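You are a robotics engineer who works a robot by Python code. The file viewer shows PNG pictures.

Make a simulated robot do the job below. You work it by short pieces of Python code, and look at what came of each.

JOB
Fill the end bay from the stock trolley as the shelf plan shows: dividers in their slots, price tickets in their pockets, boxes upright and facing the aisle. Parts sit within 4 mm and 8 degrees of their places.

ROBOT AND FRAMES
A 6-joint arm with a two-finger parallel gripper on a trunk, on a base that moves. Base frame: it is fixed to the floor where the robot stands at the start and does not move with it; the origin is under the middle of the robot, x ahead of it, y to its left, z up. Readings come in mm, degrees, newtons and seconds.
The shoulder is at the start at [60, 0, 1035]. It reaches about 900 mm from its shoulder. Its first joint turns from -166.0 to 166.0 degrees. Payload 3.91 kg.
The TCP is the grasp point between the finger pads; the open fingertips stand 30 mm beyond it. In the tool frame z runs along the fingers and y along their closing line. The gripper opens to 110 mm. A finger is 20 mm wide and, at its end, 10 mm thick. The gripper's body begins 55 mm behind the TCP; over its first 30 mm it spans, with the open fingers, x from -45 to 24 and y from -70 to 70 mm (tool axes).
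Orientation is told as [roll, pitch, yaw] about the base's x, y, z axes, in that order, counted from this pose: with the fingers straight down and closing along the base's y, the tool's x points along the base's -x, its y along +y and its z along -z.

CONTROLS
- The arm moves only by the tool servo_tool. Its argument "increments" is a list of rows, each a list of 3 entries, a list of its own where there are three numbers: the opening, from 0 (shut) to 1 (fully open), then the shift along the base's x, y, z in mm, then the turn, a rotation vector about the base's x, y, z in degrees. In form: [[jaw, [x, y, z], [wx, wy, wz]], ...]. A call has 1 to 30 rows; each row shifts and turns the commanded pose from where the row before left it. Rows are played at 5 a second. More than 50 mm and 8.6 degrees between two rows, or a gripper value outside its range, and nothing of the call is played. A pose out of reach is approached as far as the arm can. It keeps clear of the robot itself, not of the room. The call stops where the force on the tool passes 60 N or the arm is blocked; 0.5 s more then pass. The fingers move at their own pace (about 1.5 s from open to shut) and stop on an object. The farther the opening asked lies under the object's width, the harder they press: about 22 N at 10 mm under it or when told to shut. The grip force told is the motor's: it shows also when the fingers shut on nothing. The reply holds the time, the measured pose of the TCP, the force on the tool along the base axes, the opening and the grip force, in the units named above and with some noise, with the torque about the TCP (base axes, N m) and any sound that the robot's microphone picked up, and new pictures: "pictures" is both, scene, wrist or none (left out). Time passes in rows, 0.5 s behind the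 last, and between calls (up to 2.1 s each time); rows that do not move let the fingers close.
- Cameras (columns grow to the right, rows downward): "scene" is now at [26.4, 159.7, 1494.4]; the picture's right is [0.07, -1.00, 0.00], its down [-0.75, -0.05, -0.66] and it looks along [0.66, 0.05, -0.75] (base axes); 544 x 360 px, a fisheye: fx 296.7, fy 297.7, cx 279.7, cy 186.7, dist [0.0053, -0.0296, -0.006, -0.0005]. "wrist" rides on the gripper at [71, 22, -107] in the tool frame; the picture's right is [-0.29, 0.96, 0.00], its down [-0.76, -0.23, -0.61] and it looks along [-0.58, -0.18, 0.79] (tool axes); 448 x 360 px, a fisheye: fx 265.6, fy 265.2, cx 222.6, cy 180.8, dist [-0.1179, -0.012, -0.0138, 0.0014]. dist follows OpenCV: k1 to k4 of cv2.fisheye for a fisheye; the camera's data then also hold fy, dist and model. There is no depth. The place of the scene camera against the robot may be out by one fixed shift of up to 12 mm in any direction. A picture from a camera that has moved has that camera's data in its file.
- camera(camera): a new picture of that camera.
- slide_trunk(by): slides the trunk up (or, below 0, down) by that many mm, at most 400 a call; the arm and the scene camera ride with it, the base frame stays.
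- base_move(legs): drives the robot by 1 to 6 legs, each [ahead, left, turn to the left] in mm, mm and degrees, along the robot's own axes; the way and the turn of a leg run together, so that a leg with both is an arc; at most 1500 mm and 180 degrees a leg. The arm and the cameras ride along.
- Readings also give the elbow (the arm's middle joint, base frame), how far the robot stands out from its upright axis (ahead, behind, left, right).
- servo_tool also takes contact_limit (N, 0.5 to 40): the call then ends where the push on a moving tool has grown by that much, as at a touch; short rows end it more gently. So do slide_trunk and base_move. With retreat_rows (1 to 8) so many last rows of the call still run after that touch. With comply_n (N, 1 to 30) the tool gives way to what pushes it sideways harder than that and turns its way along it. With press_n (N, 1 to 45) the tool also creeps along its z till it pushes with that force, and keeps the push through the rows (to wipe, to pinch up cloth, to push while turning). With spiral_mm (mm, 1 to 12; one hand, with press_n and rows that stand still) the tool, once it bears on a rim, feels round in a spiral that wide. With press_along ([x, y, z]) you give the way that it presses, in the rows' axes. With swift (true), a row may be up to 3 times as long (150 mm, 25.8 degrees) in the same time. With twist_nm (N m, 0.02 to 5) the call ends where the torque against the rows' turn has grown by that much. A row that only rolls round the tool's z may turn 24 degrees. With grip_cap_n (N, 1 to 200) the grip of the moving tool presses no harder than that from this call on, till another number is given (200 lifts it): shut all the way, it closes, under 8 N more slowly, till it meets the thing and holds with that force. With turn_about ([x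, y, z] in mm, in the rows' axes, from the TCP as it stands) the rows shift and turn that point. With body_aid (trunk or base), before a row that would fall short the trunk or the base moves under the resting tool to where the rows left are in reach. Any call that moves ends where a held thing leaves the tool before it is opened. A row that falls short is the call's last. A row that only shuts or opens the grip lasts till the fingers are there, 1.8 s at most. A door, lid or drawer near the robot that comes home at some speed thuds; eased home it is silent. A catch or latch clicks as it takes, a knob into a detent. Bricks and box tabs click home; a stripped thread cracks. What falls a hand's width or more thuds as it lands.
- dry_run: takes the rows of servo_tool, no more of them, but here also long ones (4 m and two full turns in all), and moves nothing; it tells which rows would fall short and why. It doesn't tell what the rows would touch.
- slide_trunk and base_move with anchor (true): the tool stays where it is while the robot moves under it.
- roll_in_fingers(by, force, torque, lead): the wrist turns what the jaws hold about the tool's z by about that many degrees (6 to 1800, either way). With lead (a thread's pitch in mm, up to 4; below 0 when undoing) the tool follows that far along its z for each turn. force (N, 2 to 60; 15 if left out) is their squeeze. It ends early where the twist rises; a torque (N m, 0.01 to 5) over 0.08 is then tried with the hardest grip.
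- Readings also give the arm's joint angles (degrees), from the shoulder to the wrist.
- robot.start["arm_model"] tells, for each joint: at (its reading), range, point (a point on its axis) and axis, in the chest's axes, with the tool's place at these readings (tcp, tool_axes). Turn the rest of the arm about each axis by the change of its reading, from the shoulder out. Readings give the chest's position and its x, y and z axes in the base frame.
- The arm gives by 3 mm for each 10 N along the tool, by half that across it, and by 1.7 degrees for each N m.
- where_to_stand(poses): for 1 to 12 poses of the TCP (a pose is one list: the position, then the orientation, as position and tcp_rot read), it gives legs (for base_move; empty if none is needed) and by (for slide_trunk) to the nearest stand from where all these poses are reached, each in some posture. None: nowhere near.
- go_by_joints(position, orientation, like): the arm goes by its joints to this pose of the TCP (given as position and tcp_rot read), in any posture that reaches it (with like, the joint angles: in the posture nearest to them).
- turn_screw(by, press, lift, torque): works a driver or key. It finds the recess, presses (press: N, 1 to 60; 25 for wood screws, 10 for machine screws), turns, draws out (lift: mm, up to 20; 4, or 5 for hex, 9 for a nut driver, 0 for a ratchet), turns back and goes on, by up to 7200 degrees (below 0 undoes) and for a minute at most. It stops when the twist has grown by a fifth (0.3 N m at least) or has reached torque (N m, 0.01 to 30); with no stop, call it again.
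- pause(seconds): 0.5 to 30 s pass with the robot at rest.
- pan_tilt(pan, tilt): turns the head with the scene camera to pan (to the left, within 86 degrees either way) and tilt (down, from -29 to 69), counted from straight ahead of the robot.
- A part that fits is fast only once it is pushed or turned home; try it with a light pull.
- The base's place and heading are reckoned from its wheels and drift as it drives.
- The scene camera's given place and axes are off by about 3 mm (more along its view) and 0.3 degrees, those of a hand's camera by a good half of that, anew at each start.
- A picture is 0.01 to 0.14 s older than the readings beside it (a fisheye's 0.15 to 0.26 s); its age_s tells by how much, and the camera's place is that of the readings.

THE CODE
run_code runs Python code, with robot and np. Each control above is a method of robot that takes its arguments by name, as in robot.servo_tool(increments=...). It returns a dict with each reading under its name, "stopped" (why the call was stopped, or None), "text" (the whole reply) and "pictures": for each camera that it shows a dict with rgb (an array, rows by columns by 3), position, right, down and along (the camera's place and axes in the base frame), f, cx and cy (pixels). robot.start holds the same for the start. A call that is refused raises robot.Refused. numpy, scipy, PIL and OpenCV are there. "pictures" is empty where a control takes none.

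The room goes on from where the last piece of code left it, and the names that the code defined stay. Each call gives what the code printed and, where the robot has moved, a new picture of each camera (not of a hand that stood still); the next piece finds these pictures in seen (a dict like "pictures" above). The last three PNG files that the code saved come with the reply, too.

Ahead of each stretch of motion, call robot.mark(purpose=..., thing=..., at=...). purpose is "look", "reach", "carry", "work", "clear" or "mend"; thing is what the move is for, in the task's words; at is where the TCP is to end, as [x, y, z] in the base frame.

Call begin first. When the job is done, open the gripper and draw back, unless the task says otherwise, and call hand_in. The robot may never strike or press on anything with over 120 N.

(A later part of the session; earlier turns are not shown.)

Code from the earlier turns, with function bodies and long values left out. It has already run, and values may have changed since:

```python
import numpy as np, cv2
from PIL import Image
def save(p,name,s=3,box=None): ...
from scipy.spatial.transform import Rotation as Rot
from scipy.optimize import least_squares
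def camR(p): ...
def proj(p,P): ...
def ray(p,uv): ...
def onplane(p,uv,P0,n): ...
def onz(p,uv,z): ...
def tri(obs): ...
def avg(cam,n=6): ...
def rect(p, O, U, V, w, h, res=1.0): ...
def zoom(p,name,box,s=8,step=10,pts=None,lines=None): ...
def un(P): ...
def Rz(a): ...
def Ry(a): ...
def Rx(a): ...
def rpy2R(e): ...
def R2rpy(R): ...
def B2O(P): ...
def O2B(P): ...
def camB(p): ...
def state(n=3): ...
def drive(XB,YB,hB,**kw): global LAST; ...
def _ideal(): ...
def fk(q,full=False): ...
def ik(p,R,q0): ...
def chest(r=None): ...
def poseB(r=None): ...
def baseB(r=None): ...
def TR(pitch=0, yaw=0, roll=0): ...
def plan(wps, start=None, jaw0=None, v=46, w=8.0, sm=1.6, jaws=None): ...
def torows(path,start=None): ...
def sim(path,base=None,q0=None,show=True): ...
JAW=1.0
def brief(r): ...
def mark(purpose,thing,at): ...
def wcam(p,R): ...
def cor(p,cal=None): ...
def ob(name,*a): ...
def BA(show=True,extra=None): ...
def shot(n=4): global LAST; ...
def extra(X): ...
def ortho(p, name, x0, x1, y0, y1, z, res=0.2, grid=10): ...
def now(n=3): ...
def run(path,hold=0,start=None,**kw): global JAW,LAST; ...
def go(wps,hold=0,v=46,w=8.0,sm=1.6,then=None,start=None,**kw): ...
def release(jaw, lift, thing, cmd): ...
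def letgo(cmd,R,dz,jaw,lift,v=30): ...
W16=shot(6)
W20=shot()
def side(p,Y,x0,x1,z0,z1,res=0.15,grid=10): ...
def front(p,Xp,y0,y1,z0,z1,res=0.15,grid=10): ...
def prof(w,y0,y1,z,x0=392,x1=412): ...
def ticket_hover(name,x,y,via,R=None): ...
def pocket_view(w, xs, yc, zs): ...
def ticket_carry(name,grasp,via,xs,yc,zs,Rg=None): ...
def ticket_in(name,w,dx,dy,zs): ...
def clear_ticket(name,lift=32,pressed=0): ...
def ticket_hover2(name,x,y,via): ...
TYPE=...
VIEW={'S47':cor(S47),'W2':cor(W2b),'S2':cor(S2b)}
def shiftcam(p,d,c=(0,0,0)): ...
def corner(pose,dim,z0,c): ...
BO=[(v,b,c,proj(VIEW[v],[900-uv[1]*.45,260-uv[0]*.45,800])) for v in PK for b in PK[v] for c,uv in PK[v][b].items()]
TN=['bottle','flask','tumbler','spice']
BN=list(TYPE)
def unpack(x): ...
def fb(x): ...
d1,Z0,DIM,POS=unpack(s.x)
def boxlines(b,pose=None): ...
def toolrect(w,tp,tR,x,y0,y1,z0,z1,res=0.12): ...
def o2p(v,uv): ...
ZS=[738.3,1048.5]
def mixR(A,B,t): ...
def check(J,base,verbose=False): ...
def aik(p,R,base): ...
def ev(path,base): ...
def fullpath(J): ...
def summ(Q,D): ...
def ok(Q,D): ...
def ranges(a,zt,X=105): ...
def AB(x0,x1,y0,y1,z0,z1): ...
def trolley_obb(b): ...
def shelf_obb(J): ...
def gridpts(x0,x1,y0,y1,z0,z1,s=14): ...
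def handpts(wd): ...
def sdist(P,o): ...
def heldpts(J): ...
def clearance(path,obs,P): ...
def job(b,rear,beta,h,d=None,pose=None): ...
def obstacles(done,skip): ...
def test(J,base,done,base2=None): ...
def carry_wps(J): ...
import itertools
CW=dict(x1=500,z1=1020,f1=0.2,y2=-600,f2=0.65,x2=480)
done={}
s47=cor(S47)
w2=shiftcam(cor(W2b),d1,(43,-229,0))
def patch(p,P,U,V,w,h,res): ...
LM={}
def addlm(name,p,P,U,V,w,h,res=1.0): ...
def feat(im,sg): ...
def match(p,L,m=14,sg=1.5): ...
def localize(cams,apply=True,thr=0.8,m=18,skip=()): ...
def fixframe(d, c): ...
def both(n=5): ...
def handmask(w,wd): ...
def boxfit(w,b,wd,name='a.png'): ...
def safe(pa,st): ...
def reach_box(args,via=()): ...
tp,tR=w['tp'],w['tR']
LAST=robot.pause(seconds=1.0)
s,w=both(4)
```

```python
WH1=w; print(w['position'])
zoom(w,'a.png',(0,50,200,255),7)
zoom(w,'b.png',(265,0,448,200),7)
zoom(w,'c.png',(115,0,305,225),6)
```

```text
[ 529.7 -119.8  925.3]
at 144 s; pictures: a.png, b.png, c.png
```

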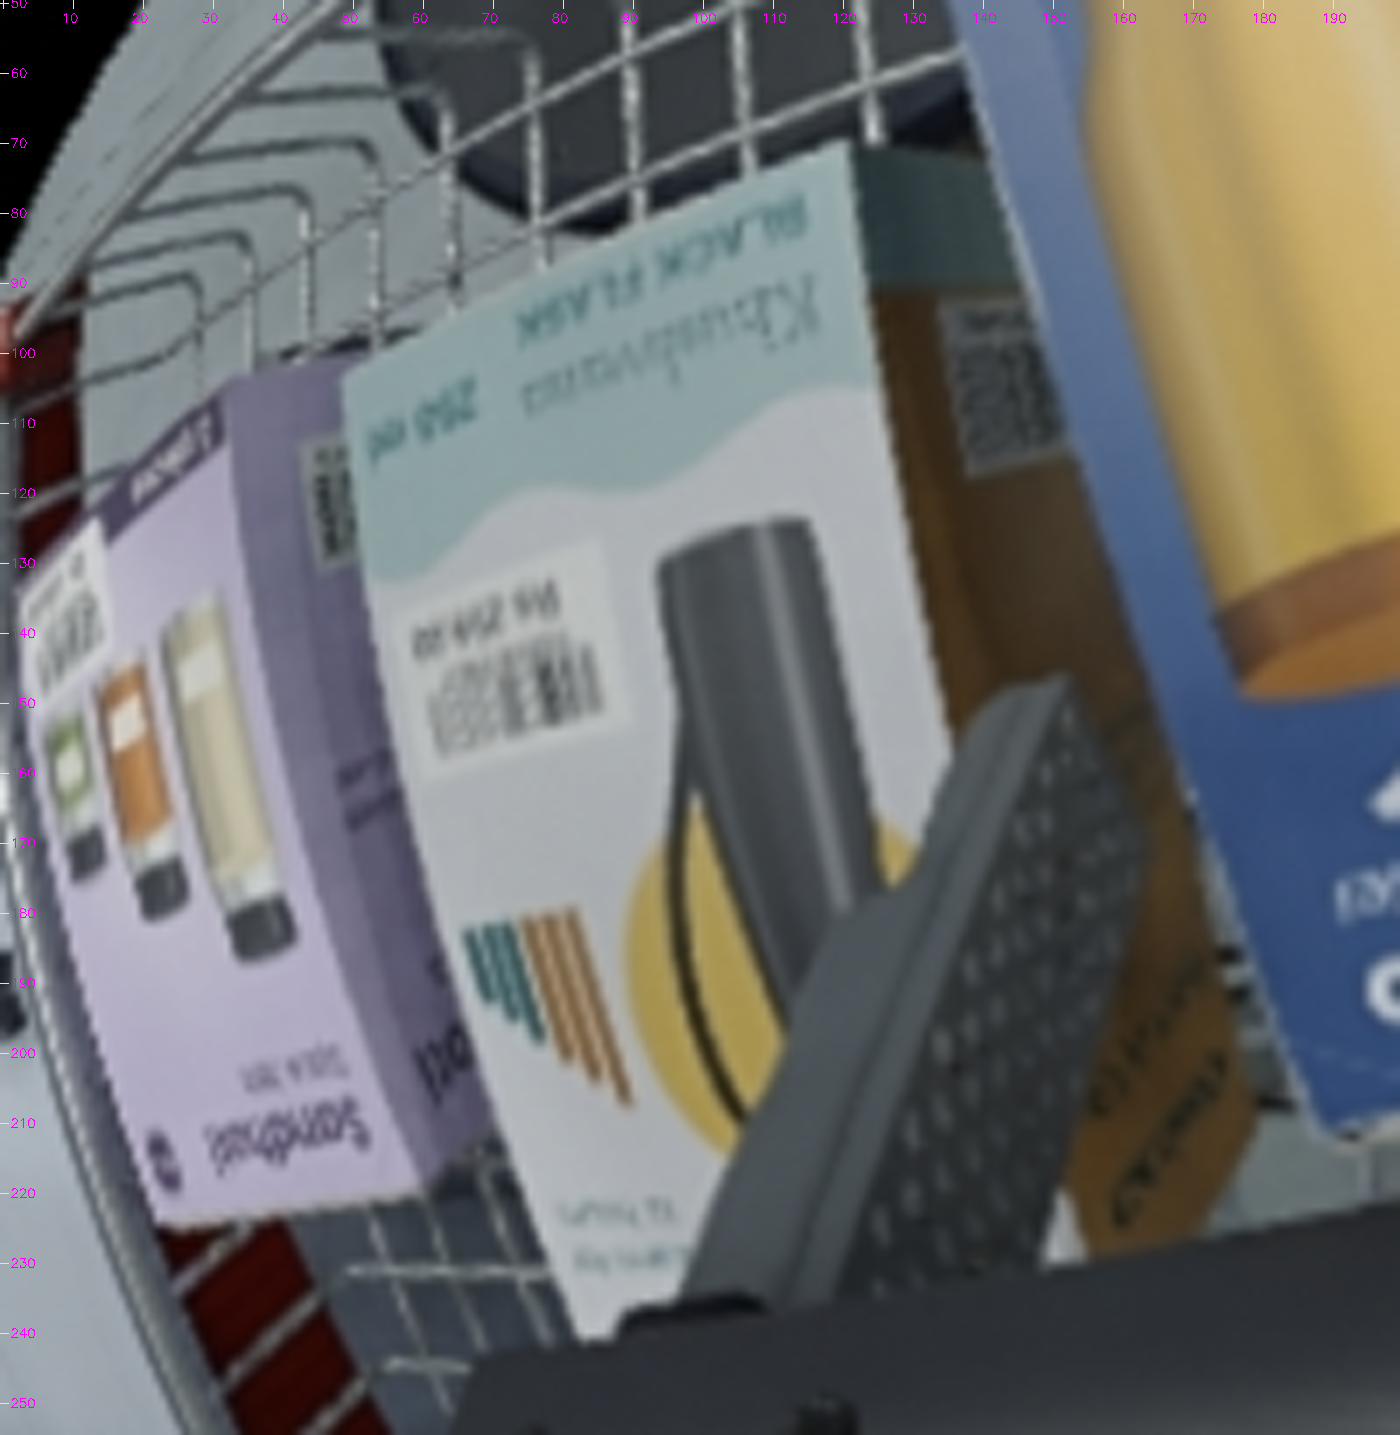

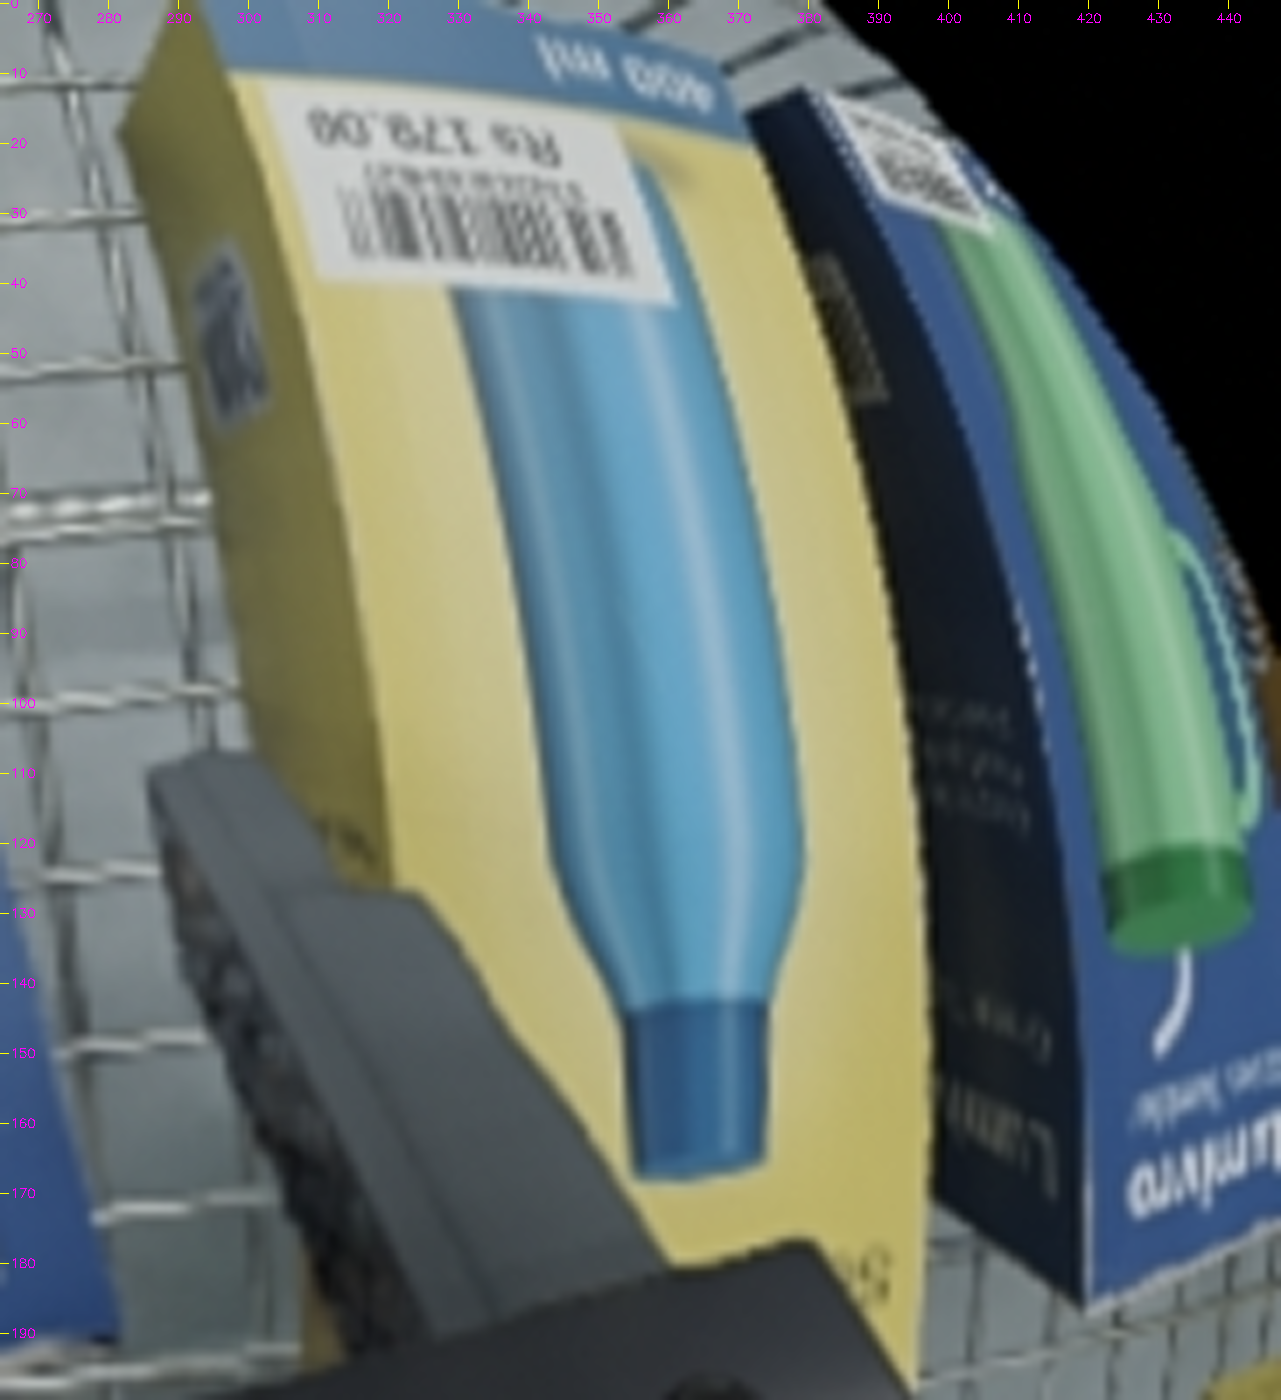

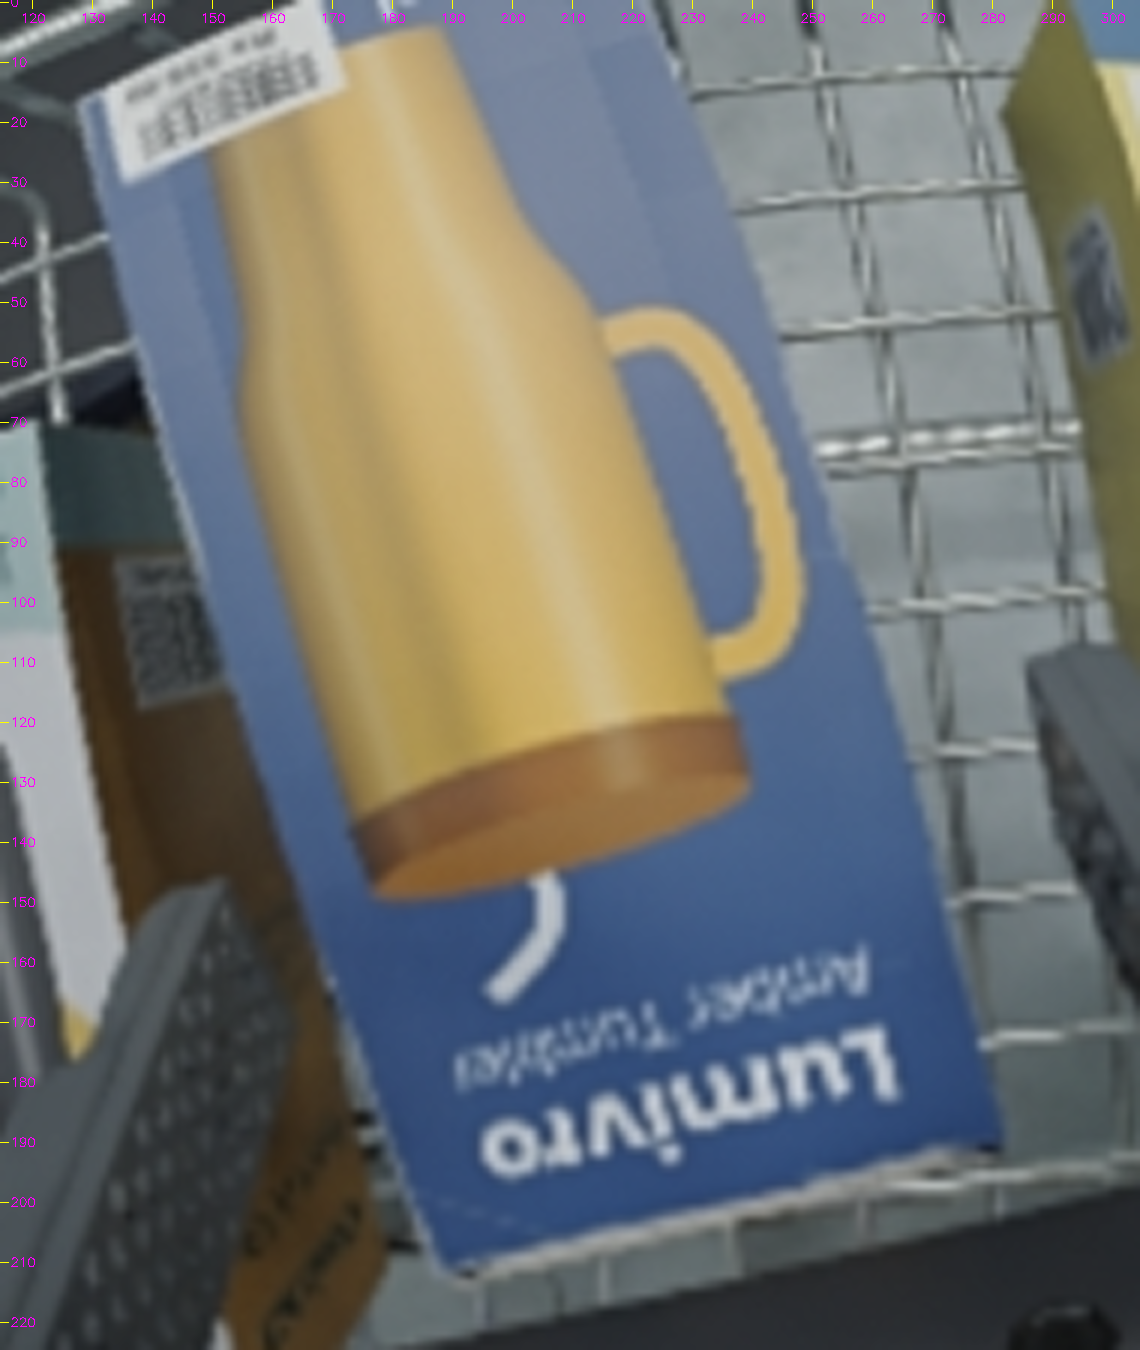

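```python
VIEW['H1']=WH1; VIEW['W20']=cor(W20); VIEW['W16']=cor(W16)
BO2=list(BO)+[('H1',b,c,np.array(uv)) for b,c,uv in [('F5','BL',(121,70)),('F5','BR',(48.5,102.5)),('F5','fTL',(179.5,210)),('F6','BL',(32,103.5)),('F6','TL',(59.5,220)),('F6','TR',(22,224.7)),('F6','BR',(1.5,134)),('F3','fBR',(281,18.5)),('F3','BL',(367.5,9)),('F2','BR',(380,12)),('F2','TR',(419.5,187)),('F4n','BR',(127.5,16)),('F4n','TR',(189,212)),('F4n','TL',(282,191))]]
BO2+=[('W20',b,c,np.array(uv)) for b,c,uv in [('B6','BL',(315.5,46)),('B6','BR',(271,54.5)),('B6','TR',(291,124)),('B6','TL',(330.5,114)),('B6','fBR',(265,50)),('B5','BR',(329,41.5)),('B5','BL',(358,40.5)),('B5','TR',(342.5,118)),('B5','TL',(369,113)),('B5','fBR',(317.5,37.5)),('B4','TR',(376.5,104)),('B4','TL',(404.5,100)),('F5','TR',(325,21)),('F5','TL',(360,21.5)),('F5','fTR',(313.5,19.3)),('F6','TR',(260,15.5))]]
BO2+=[('W16',b,c,np.array(uv)) for b,c,uv in [('F6','BR',(392.5,81)),('F6','BL',(426.5,78)),('F6','TR',(388,142)),('F6','fBR',(368,57)),('B6','BL',(409.5,161)),('B6','BR',(379,172))]]
VN=list(VIEW); BN2=BN+['F4n']; TY=dict(TYPE,F4n='tumbler')
def pert(p,e):
    q=dict(p); q['position']=p['position']+e[:3]; R2=camR(p)@Rot.from_rotvec(e[3:],degrees=True).as_matrix(); q['right'],q['down'],q['along']=R2.T; return q
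def fb2(x):
    d,z0,D_,P_=x[:3],x[3],dict(zip(TN,x[4:16].reshape(4,3))),dict(zip(BN2,x[16:55].reshape(-1,3))); E=dict(zip(VN,x[55:].reshape(-1,6)))
    V={k:pert(shiftcam(VIEW[k],d,(43,-229,0)) if k in('W2','S2') else VIEW[k],E[k]) for k in VIEW}
    r=[(proj(V[v],corner(P_[b],D_[TY[b]],z0,c))-uv)/0.45 for v,b,c,uv in BO2]
    r+=[E[k]/(np.array([3,3,3,.25,.25,.25]) if k[0]=='S' else np.array([1,1,1,.15,.15,.15])) for k in VN]
    return np.concatenate(r)
x0=np.r_[d1,Z0,np.ravel([DIM[t] for t in TN]),np.ravel([POS[b] for b in BN]),POS['F4']+[-24,-14,0],np.zeros(6*len(VN))]
s_=least_squares(fb2,x0,loss='soft_l1'); x=s_.x; sd=np.sqrt(np.diag(np.linalg.inv(s_.jac.T@s_.jac)))
print('z0',x[3],sd[3]); print(x[4:16].reshape(4,3),sd[4:16]); print(np.c_[x[16:55].reshape(-1,3)][:-1]-np.array([POS[b] for b in BN])); print(x[52:55]); print(VN,np.round(x[55:].reshape(-1,6),2))
print([(v,b,c,np.round(e*.45,1).tolist()) for (v,b,c,uv),e in zip(BO2,s_.fun[:2*len(BO2)].reshape(-1,2)) if v=='H1'])
```

```text
z0 678.9206699090308 1.609310713058056
[[ 72.5 188.3  70. ]
 [ 88.5 148.3  69.4]
 [ 72.3 170.1  68.2]
 [ 98.9 127.4  71. ]] [0.7 1.  1.  0.4 0.6 0.7 0.4 0.7 0.8 0.5 0.5 0.7]
[[ 3.   3.9 -0.1]
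 [ 3.8  3.8 -0.1]
 [ 3.   3.1 -0. ]
 [ 3.1  2.5 -0.1]
 [ 2.9  1.9 -0.1]
 [ 2.9  1.4 -0.2]
 [ 2.3  4.4 -0.1]
 [ 2.2  4.1  0.1]
 [ 1.5  2.7  0.1]
 [ 1.8  2.8 -0. ]
 [ 1.8  2.3 -0.3]
 [ 1.7  1.7 -0.3]]
[ 519.3 -152.2    7.9]
['S47', 'W2', 'S2', 'H1', 'W20', 'W16'] [[-0.9  0.2  0.   0.  -0.   0.1]
 [ 0.1 -0.1 -0.4 -0.   0.  -0. ]
 [-1.2  0.7 -0.7  0.1  0.   0.1]
 [-0.2 -0.   1.4 -0.  -0.  -0.1]
 [ 0.7  0.2 -0.  -0.1  0.   0.1]
 [-0.3 -0.2 -0.4  0.1 -0.  -0.1]]
[('H1', 'F5', 'BL', [-0.3, -1.5]), ('H1', 'F5', 'BR', [-0.2, 0.2]), ('H1', 'F5', 'fTL', [0.3, 1.3]), ('H1', 'F6', 'BL', [-0.3, 0.1]), ('H1', 'F6', 'TL', [0.1, -0.4]), ('H1', 'F6', 'TR', [-0.0, -0.2]), ('H1', 'F6', 'BR', [-0.1, 0.3]), ('H1', 'F3', 'fBR', [0.9, 0.1]), ('H1', 'F3', 'BL', [0.2, -0.1]), ('H1', 'F2', 'BR', [-0.1, -0.4]), ('H1', 'F2', 'TR', [-0.4, 0.1]), ('H1', 'F4n', 'BR', [0.4, 0.2]), ('H1', 'F4n', 'TR', [-0.1, 0.6]), ('H1', 'F4n', 'TL', [-0.2, -1.3])]
at 144 s; pictures: none, as the robot has not moved
```

```python
Z0=678.3; DIM={'bottle':np.array([72,188,70.]),'flask':np.array([88.3,148,70.]),'tumbler':np.array([72,170,70.]),'spice':np.array([98.5,127,70.5])}
P_=dict(zip(BN2,x[16:55].reshape(-1,3))); POS={b:P_[b].copy() for b in BN}; POS['F4']=P_['F4n'].copy()
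for b in BN: LM[b]['P']=np.array([POS[b][0],POS[b][1],Z0+70.5])
pose,q=boxfit(WH1,'F4',80)
J=job('F4',1,20,105,pose=pose); print(J['g'])
def grasp(J,dy=0):
    st=now(); g=J['g']+[0,dy,0]; top=g+[0,0,max(44,st[0][2]-g[2]-8)]
    pa=plan([(top,J['Rg'],J['open'],5),(g,None,None,5)],start=st,sm=0.8)
    print('clear',clearance(pa,obstacles(done,J['b']),handpts(J['open']*110)))
    r=run(pa,start=st,contact_limit=8)
    if r['stopped']: return False
    global LAST,JAW
    LAST=robot.servo_tool(increments=[[0,[0,0,0],[0,0,0]]]*2); JAW=0; brief(LAST); print('mean force',LAST.get('mean force'))
    w=cor(shot(4)); J['wg']=w; return True
st=now(); r=go([(J['g']+[0,0,48],J['Rg'],J['open'],20)],start=st,sm=1.0)
w=cor(shot(4)); pose,q=boxfit(w,'F4',80); J=job('F4',1,20,105,pose=pose)
if np.abs(pose-POS['F4'])[:2].max()<4: print(grasp(J)); save(J['wg'],'b.png',2)
```

```text
F4 offset [1.93, 0.55, -0.95] ncc 0.779 seen 0.98
[ 541.1 -149.2  743.3]
stop: None | p [ 539.5 -148.   793.7] rpy [ 0.2 19.7  7.1] | F [-0.3 -0.2  0.9] w 80.0 gf 0.1 | q [-38.1  64.9  62.8  10.8  69.6  25.8] base [ 106.4 -490.    -0.  1035.8] {}
F4 offset [0.49, 1.49, -0.97] ncc 0.916 seen 0.81
clear {'F5': '5@9'}
stop: None | p [ 537.6 -147.   741.8] rpy [-0.1 20.   7. ] | F [-0.2  0.1  0.1] w 80.0 gf 0.0 | q [-38.2  70.8  61.2  11.1  65.7  25. ] base [ 106.4 -490.    -0.  1035.8] {}
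stop: None | p [ 537.8 -147.6  742. ] rpy [-0.1 20.   7.1] | F [ 0.3  0.8 -0.4] w 73.4 gf 22.0 | q [-38.1  70.8  61.1  11.1  65.8  24.9] base [ 106.4 -490.    -0.  1035.8] {}
mean force [-0.12, 0.33, 0.08]
True
at 149 s; pictures: scene, wrist, a.png, b.png
```

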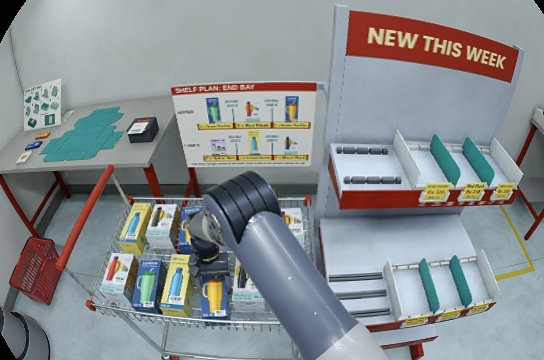

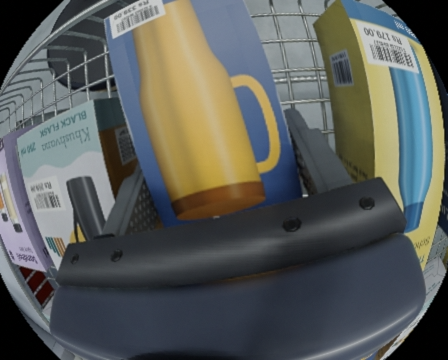

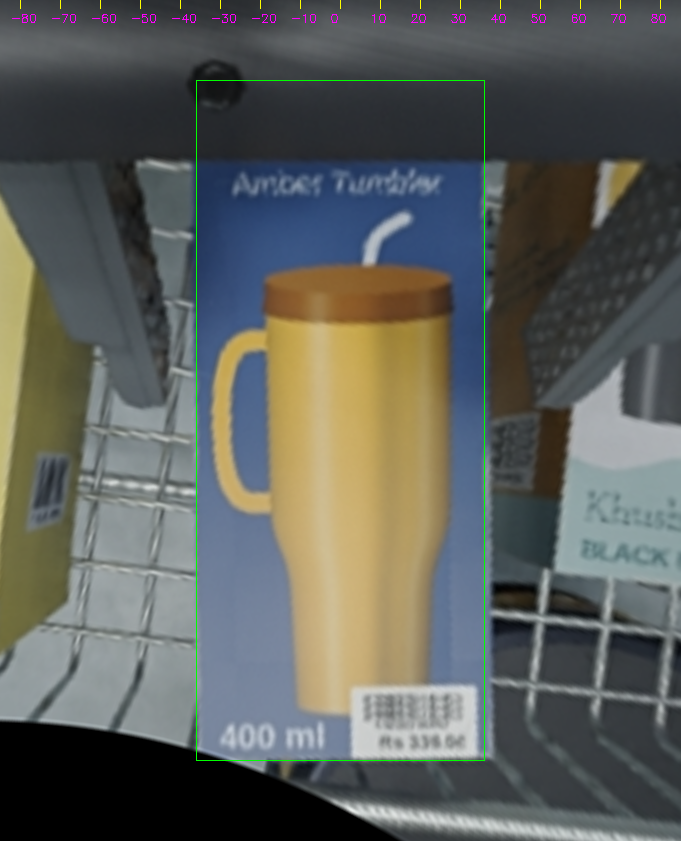

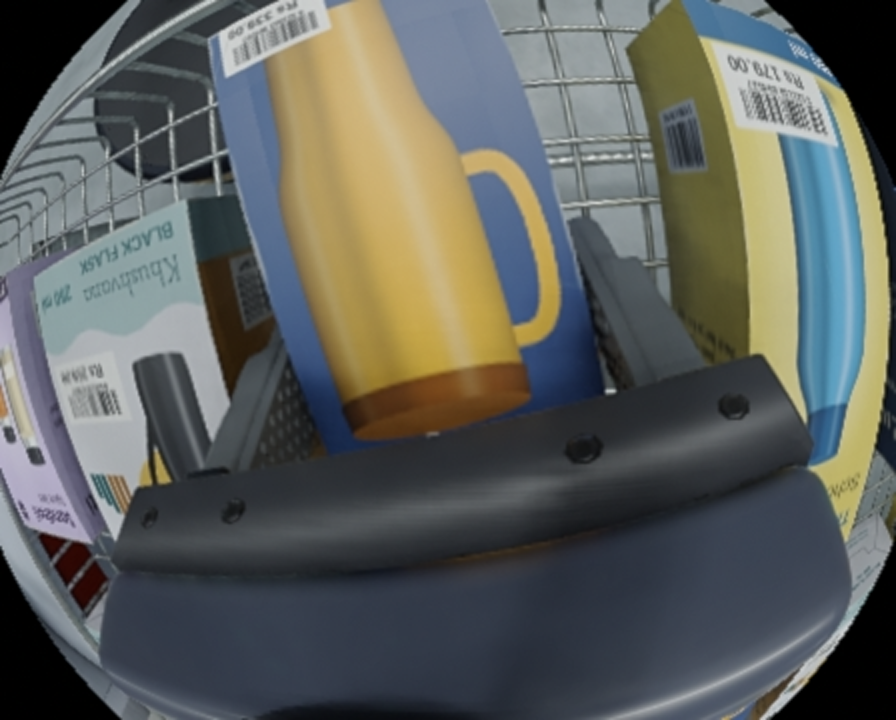

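```python
DIM['tumbler'][0]=74; J['W']=74
def carry_wps(J):
    g,p,ov=J['g'],J['p'],J['over']; Rg,Rp=J['Rg'],J['Rp']; wps=[(g+[1,0,30],None,0,25),(g+[2 if g[0]<650 else -6,0,108],None)]; c=J.get('cw',CW)
    if J['lv']==0:
        xm=470 if J['rear'] else 400
        ym=min(g[1]-90,-440)
        wps+=[((xm+20,ym,925),mixR(Rg,Rp,0.4)),((xm,min(ym-150,-620),ov[2]+12),mixR(Rg,Rp,0.93)),((xm+5,p[1]+12,ov[2]+4),Rp),(ov,Rp,0,25)]
    else:
        ym=min(-400,g[1]-30)
        wps+=[((c['x1'],ym,c['z1']),mixR(Rg,Rp,c['f1'])),((c['x2'],c['y2'],ov[2]-25),mixR(Rg,Rp,c['f2'])),((500,p[1]+30,ov[2]+3),Rp),((530,p[1],ov[2]+3),Rp,0,30),(ov,Rp,0,34)]
    return wps
def heldview(w,J,res=0.3):
    Rb=w['tR']@TR(90-J['beta'],0).T   # box axes in B
    O=w['tp']+Rb@np.array([-J['d'],70,20.]); im=np.ascontiguousarray(rect(w,O,-Rb[:,1],-Rb[:,2],140,J['h']+30,res))
    cv2.rectangle(im,(int((70-J['W']/2)/res),0),(int((70+J['W']/2)/res),int((20+J['h'])/res)),(0,255,0),1); return im
def shelf_lines():
    L=[]
    for lv in (0,1):
        x=409+200*lv; z=ZS[lv]
        for y in (-779.2,-899.2): L+=[([x+12,y,z+60],[x+164,y,z+60])]
        for y in (-659.5,-1019.3): L+=[([x,y,z+57],[x+180,y,z+57])]
        L+=[([x+168.5,-661,z+11.5],[x+168.5,-1018,z+11.5]),([x+11,-661,z+11.5],[x+11,-1018,z+11.5]),([x-6,-480,z+8],[x-6,-1039,z+8])]
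    return L
def obb_lines(o):
    c,e,R=o; V=lambda a,b,d: c+R@(e*[a,b,d]); return [(V(-1,-1,-1),V(-1,1,-1)),(V(-1,-1,1),V(-1,1,1)),(V(-1,-1,-1),V(-1,-1,1)),(V(-1,1,-1),V(-1,1,1)),(V(-1,1,1),V(1,1,1)),(V(-1,-1,1),V(1,-1,1)),(V(1,-1,1),V(1,1,1))]
def carry(J,wps=None,skip=4):
    mark('carry',J['name'],J['p']); st=now(); pa=plan(wps or carry_wps(J),start=st); obs=obstacles(done,J['b'])
    print(len(pa),summ(*ev(pa,baseB())),'hand',clearance(pa[skip:],obs,handpts(J['W'])),'box',clearance(pa[skip:],obs,heldpts(J)))
    if not safe(pa,st): return
    r=run(pa,start=st); s,w=both(4); J['wo']=w; J['so']=s; print('tp',w['tp'],'want',J['over'])
    Image.fromarray(np.hstack([heldview(J['wg'],J),heldview(w,J)])).save('a.png')
    zoom(w,'b.png',(0,0,448,250),3,step=20,lines=shelf_lines()+sum([obb_lines(shelf_obb(K)) for K in done.values()],[]))
    return r
r=carry(J)
```

```text
31 D 363..629 J4max 108 J5 72 J6 55..74 J7 95 step 14 hand {} box {'upper': '10@7'}
stop: None | p [ 493.1 -603.9 1170.1] rpy [ -2.1 -38.2   3.8] | F [ 1.9 -1.  -1.9] w 73.4 gf 21.7 | q [ 30.  -11.2 105.4  22.8  53.9 -41.3] base [ 106.4 -490.    -0.  1034.5] {}
tp [ 492.6 -603.6 1171.2] want [ 704.8 -959.2 1201.5]
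at 154 s; pictures: scene, wrist, a.png, b.png
```

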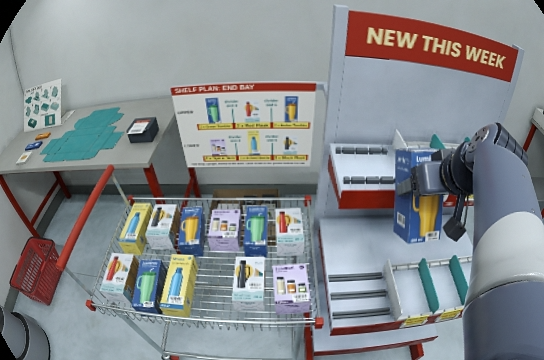

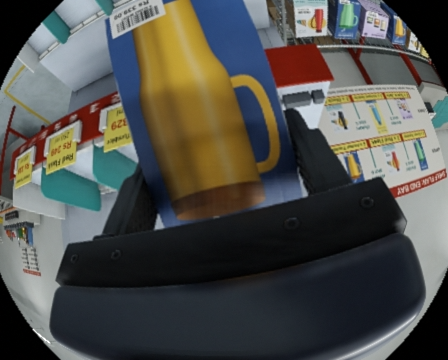

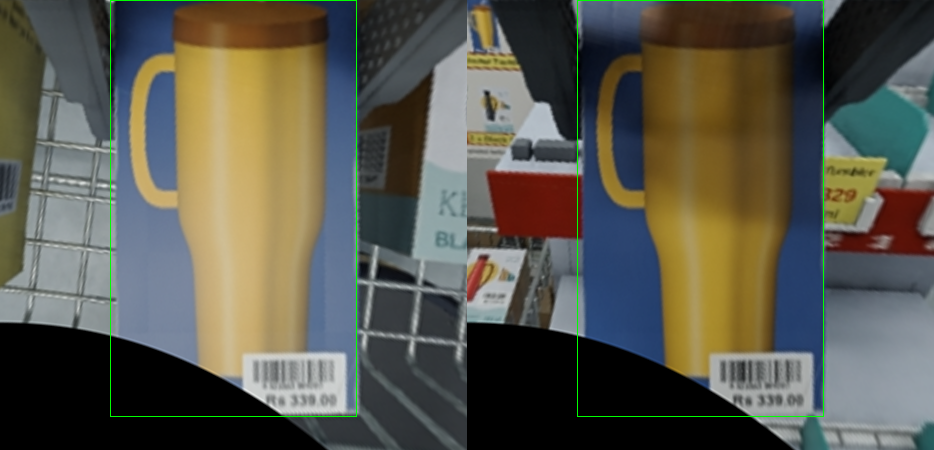

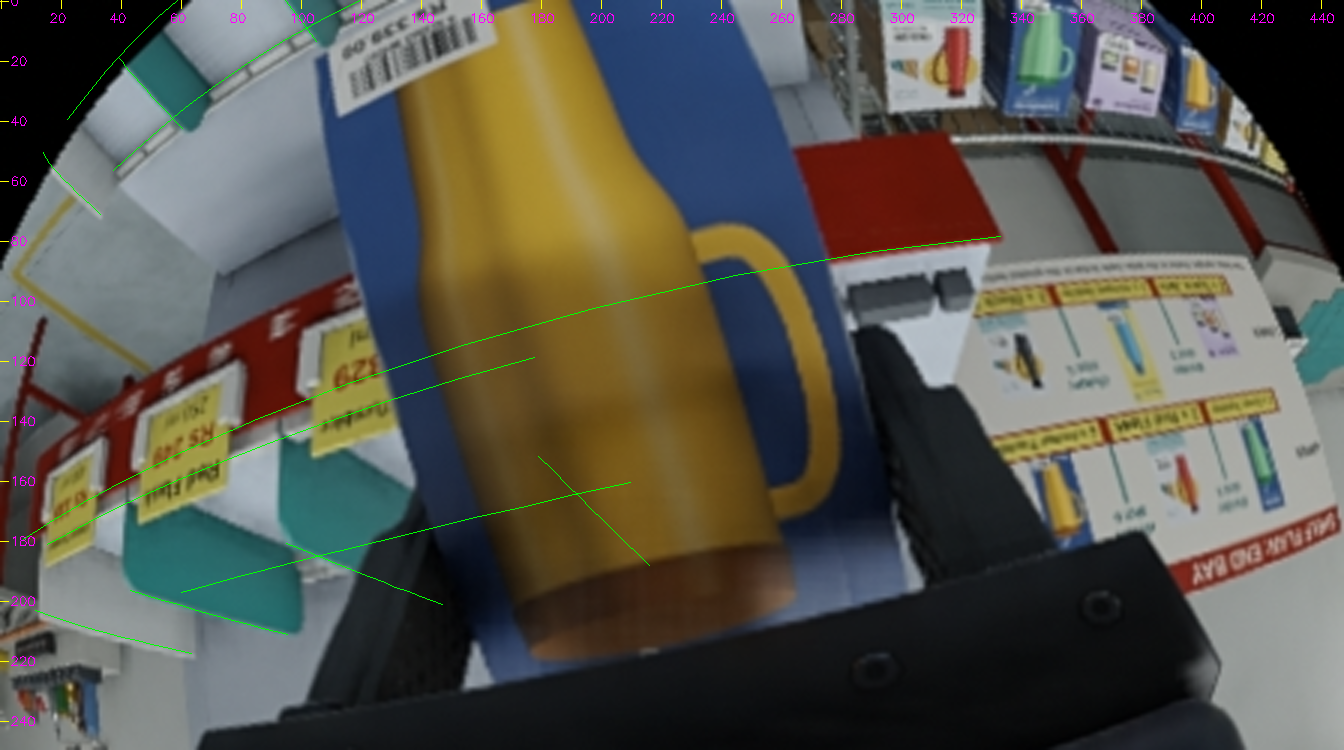

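```python
print(LAST['text'])
ov,Rp,p=J['over'],J['Rp'],J['p']
st=now(); wps=[((500,p[1]+30,ov[2]+3),Rp),((530,p[1],ov[2]+3),Rp,0,30),(ov,Rp,0,34)]
pa=plan(wps,start=st); print(len(pa),robot.dry_run(increments=torows(pa,st))['text'])
Q,D=ev(pa,baseB()); print(Q[:5])
pa0=plan(carry_wps(J),start=(J['g'],J['Rg']),jaw0=0); Q,D=ev(pa0,baseB())
for i in range(10,22): print(i+1,pa0[i][0],R2rpy(pa0[i][1]),Q[i])
```

```text
clock: 153.6
position: [752.9, -202.4, 1170.1]
tcp_rot: [-2.1, -38.2, 39.6]
contact_force: [2.1, 0.3, -1.9]
ft_torque: [0.0, 0.04, 0.03]
grip_width: 73.4
gripper_force: 21.7
joint angles: [30.0, -11.2, 0.0, 105.4, 22.8, 53.9, -41.3]
elbow: [318.4, -315.2, 1386.8]
joints allow a turn about the tool's z of: [210.0, -130.0]
trunk travel left (down, up): [-475.0, 115.0]
robot x, y, heading: [372.7, -336.4, 35.8]
stands out: [416.0, 296.0, 296.0, 296.0]
chest position: [369.0, -336.9, 1034.5]
chest axes: [[0.8101, 0.5862, 0.0], [-0.5862, 0.8101, -0.0004], [-0.0002, 0.0003, 1.0]]
head pan, tilt: [0.0, 41.9]
16 every row is in reach
[[ 33.1 -10.9 105.2  25.8  54.1 -45.5]
 [ 41.4  -8.1 104.   34.2  54.6 -57. ]
 [ 49.7  -3.8 101.7  43.   56.  -68.5]
 [ 56.3   1.3  98.5  50.6  58.2 -77.7]
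 [ 61.5   6.9  94.3  57.1  60.7 -84.8]]
11 [ 498.5 -416.3 1033. ] [-1.  -1.5  5.5] [-13.3  10.7 102.5  -1.3  65.4   8.3]
12 [ 494.8 -451.8 1060.6] [-1.2 -8.5  5.1] [ -7.6   3.5 105.3  -1.8  62.8   3.3]
13 [ 491.3 -487.3 1088.3] [ -1.4 -15.7   4.7] [ -0.7  -3.  107.1  -0.3  60.2  -3.8]
14 [ 487.7 -522.8 1116.1] [ -1.5 -22.8   4.3] [  7.8  -8.3 107.9   3.8  57.8 -13.3]
15 [ 484.2 -558.2 1143.8] [ -1.6 -30.    4. ] [ 17.9 -12.  107.7  11.2  56.1 -25.4]
16 [ 481.5 -595.  1168.3] [ -1.6 -36.8   3.6] [ 29.  -13.4 106.7  21.3  55.6 -39.3]
17 [ 482.2 -636.9 1179.6] [ -1.6 -42.    3.3] [ 39.8 -11.2 105.3  31.8  56.  -53.4]
18 [ 485.  -681.8 1183.5] [ -1.6 -46.3   3. ] [ 48.7  -6.7 103.2  41.   57.  -65.8]
19 [ 487.7 -726.7 1187.3] [ -1.5 -50.6   2.6] [ 55.7  -1.3 100.   48.9  58.8 -75.6]
20 [ 490.4 -771.7 1191.1] [ -1.3 -54.9   2.3] [ 61.1   4.5  96.   55.6  61.  -83.2]
21 [ 493.2 -816.6 1194.9] [ -1.1 -59.2   1.9] [ 65.3  10.7  91.   61.3  63.4 -88.8]
22 [ 495.9 -861.5 1198.7] [ -0.8 -63.5   1.3] [ 68.6  17.1  85.2  66.3  65.9 -92.6]
at 154 s; pictures: scene, wrist
```

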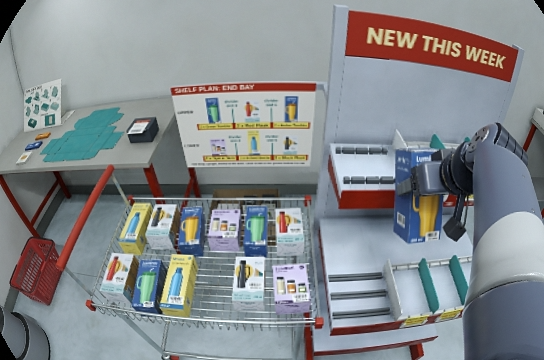

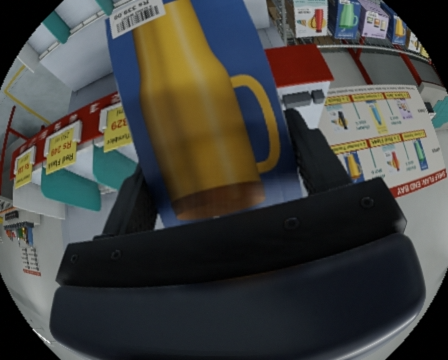

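```python
def run(path,hold=0,start=None,**kw):
    global LAST,JAW
    rows=torows(path,start)+[[float(path[-1][2]),[0,0,0],[0,0,0]]]*hold
    for i in range(0,len(rows),30):
        LAST=robot.servo_tool(increments=rows[i:i+30],**kw); JAW=rows[min(i+29,len(rows)-1)][0]
        head=LAST['text'].split('clock:')[0].strip()
        if head: print('NOTE:',head)
        if LAST['stopped'] or 'short' in head: LAST['stopped']=LAST['stopped'] or head; break
    brief(LAST); return LAST
def summ(Q,D): return 'D %.0f..%.0f J2min %.0f J4max %.0f J5 %.0f J6 %.0f..%.0f J7 %.0f step %.0f'%(D.min(),D.max(),Q[:,1].min(),Q[:,2].max(),np.abs(Q[:,3]).max(),Q[:,4].min(),Q[:,4].max(),np.abs(Q[:,5]).max(),np.abs(np.diff(Q[1:-2],axis=0)).max())
r=carry(J,wps,skip=0)
```

```text
16 D 378..630 J2min -11 J4max 105 J5 72 J6 54..69 J7 95 step 12 hand {} box {}
stop: None | p [ 704.1 -960.4 1200. ] rpy [  1.  -69.9  -0.8] | F [ 0.1  0.  -2.6] w 73.4 gf 21.3 | q [ 53.7  47.7  42.2  65.7  56.5 -75.6] base [ 106.4 -490.    -0.  1035. ] {}
tp [ 704.7 -959.8 1201.4] want [ 704.8 -959.2 1201.5]
at 158 s; pictures: scene, wrist, a.png, b.png
```

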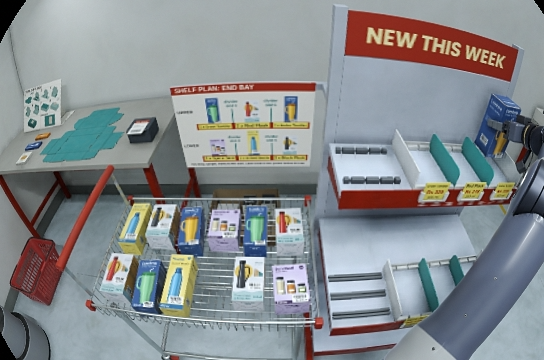

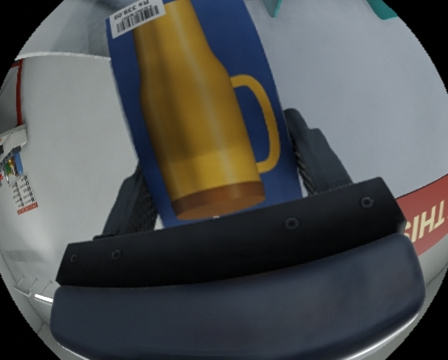

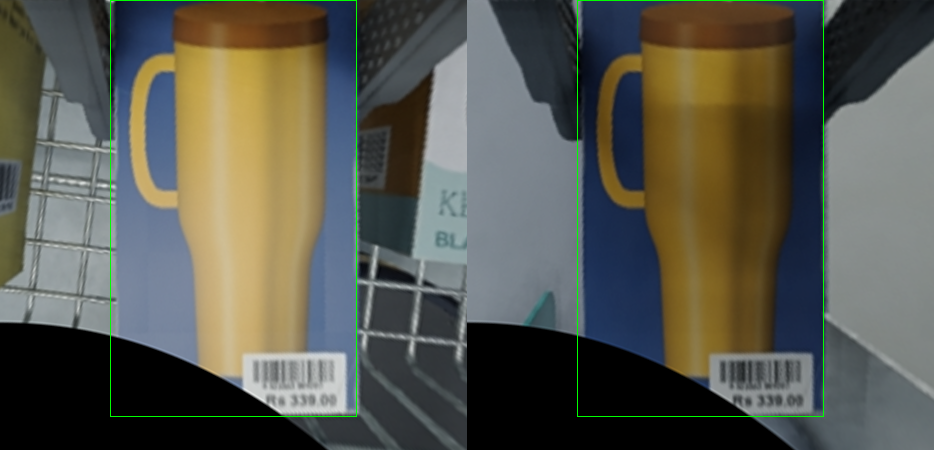

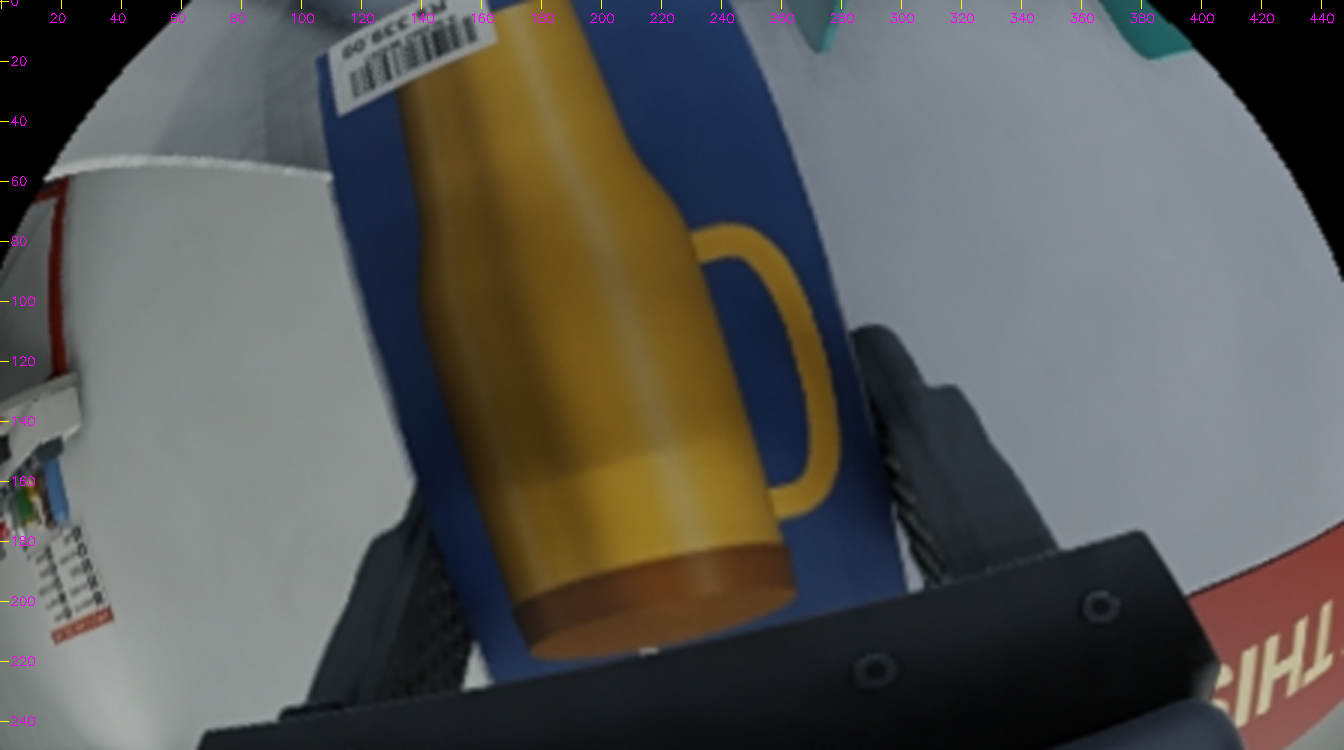

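```python
def setdown(J,dx=0,dy=0):
    st=now(); p=J['p']+[dx,dy,0]
    pa=plan([(p+[0,0,22],J['Rp'],0,5),(p+[0,0,6],None,0,5),(p+[0,0,-4],None,0,3)],start=st,sm=0.8)
    r=run(pa,start=st,contact_limit=5); w=cor(shot(3)); J['wp']=w
    print('above nominal %.1f'%(w['tp'][2]-p[2]),w['tp'],'stopped' if r['stopped'] else 'ran out')
    J['press']=0 if r['stopped'] else max(0,w['tp'][2]-(p[2]-4))
    return abs(w['tp'][2]-p[2])<4.5
def release(J):
    st=now(); R=st[1]; p=st[0]; op=min(1,(J['W']+12)/110); end=p-R[:,2]*0+np.array([-52,0,52*np.tan(np.radians(max(J['beta'],0)))])
    mark('clear',J['name'],end)
    pa=[(p,R,op)]+plan([(end,R,op,22)],start=(p,R),jaw0=op,sm=1.0)
    r=run(pa,start=(p-[0,0,J['press']],R)); done[J['b']]=J; s,w=both(4); J['wr']=w; J['sr']=s
    im=front(w,J['p'][0]-J['d'],J['p'][1]+75,J['p'][1]-75,ZS[J['lv']]-10,ZS[J['lv']]+150,0.25); 
    cv2.rectangle(im,(int((75-J['W']/2)/.25),0),(int((75+J['W']/2)/.25),600),(0,255,0),1); Image.fromarray(im).save('a.png'); return r
if setdown(J): release(J)
```

```text
stop: stopped in row 13: the force on the tool changed by as much as was asked; the commanded pose now lies on the row's line, as far along as the tool got | p [ 704.3 -960.  1153.1] rpy [  1.  -70.   -0.6] | F [ 1.  -1.   0.1] w 73.4 gf 21.6 | q [ 53.7  49.   48.3  70.6  53.7 -84. ] base [ 106.4 -490.    -0.  1035. ] {}
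above nominal -0.0 [ 703.5 -959.4 1153.5] stopped
stop: None | p [ 651.5 -959.3 1171.9] rpy [ -0.4 -69.8   0.7] | F [ 0.  -0.3  0. ] w 86.6 gf 0.0 | q [ 57.9  43.1  55.3  71.5  57.2 -87.3] base [ 106.4 -490.    -0.  1035. ] {}
at 163 s; pictures: scene, wrist, a.png
```

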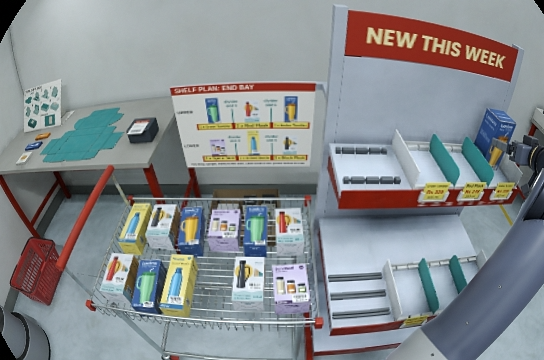

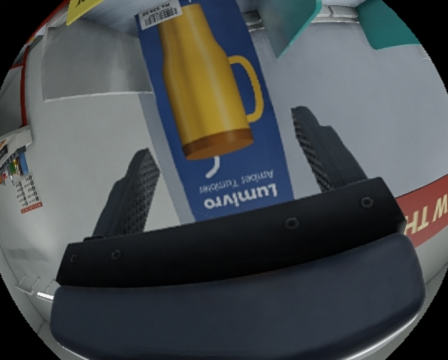

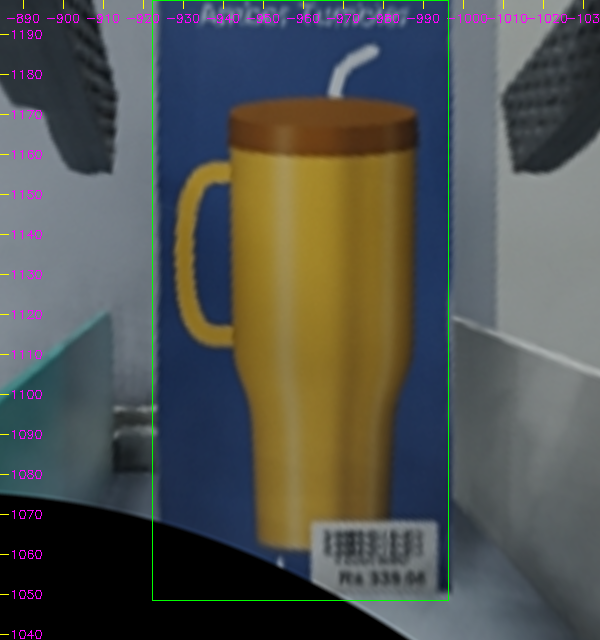

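```python
base=(110,-365,0,960)
JJ=[job('B6',1,10,116),job('F2',1,18,110),job('B5',0,0,100),job('F1',0,-5,90),job('B3',0,-8,98)]
res=[]
for x1,z1,f1,y2,dz2,f2 in itertools.product((500,),(900,950),(0.15,0.3),(-590,-640),(-100,-170),(0.55,0.75)):
    def carry_wps_(J):
        g,p,ov=J['g'],J['p'],J['over']; Rg,Rp=J['Rg'],J['Rp']; ym=min(-400,g[1]-30)
        return [(g+[1,0,30],None,0,25),(g+[2 if g[0]<650 else -6,0,108],None),((x1,ym,z1),mixR(Rg,Rp,f1)),((480,y2,ov[2]+dz2),mixR(Rg,Rp,f2)),((500,p[1]+(30 if p[1]<-800 else 8),ov[2]+3),Rp),((530,p[1],ov[2]+3),Rp,0,30),(ov,Rp,0,34)]
    o=[]
    for K in JJ:
        c=plan(carry_wps_(K),start=(K['g'],K['Rg']),jaw0=0); Q,D=ev(c,base); o.append([Q[:,1].min(),Q[:,4].min(),-np.abs(np.diff(Q,axis=0)).max(),-len(c)])
    res.append((np.min(o,0),(x1,z1,f1,y2,dz2,f2)))
res.sort(key=lambda t:-t[0][0]-0.3*t[0][2])
for t in res[:8]: print(t)
st=now(); wps=[((560,-950,1190),TR(66),None),((520,-800,1160),TR(45)),((560,-600,1130),TR(15)),((600,-500,1140),TR(0),0.88)]
pa=plan(wps,start=st); print(summ(*ev(pa,baseB())),clearance(pa,obstacles(done,None),handpts(90)),safe(pa,st))
```

```text
(array([  1.5,  29.9, -20.1, -33. ]), (500, 900, 0.15, -640, -170, 0.55))
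(array([  0.9,  26.7, -26.6, -34. ]), (500, 900, 0.15, -640, -170, 0.75))
(array([ -2.1,  30.6, -16.9, -34. ]), (500, 900, 0.15, -640, -100, 0.55))
(array([ -0.9,  29.6, -21.9, -33. ]), (500, 900, 0.15, -590, -170, 0.55))
(array([ -2.2,  38.4, -20.4, -33. ]), (500, 950, 0.15, -640, -170, 0.55))
(array([  0.9,  13.3, -32.3, -33. ]), (500, 900, 0.3, -640, -170, 0.55))
(array([ -4.4,  40.2, -15.8, -33. ]), (500, 950, 0.15, -640, -100, 0.55))
(array([ -3. ,  29.2, -21.6, -33. ]), (500, 900, 0.15, -640, -100, 0.75))
D 448..586 J2min 7 J4max 91 J5 71 J6 58..88 J7 88 step 13 {} True
at 163 s; pictures: scene, wrist
```

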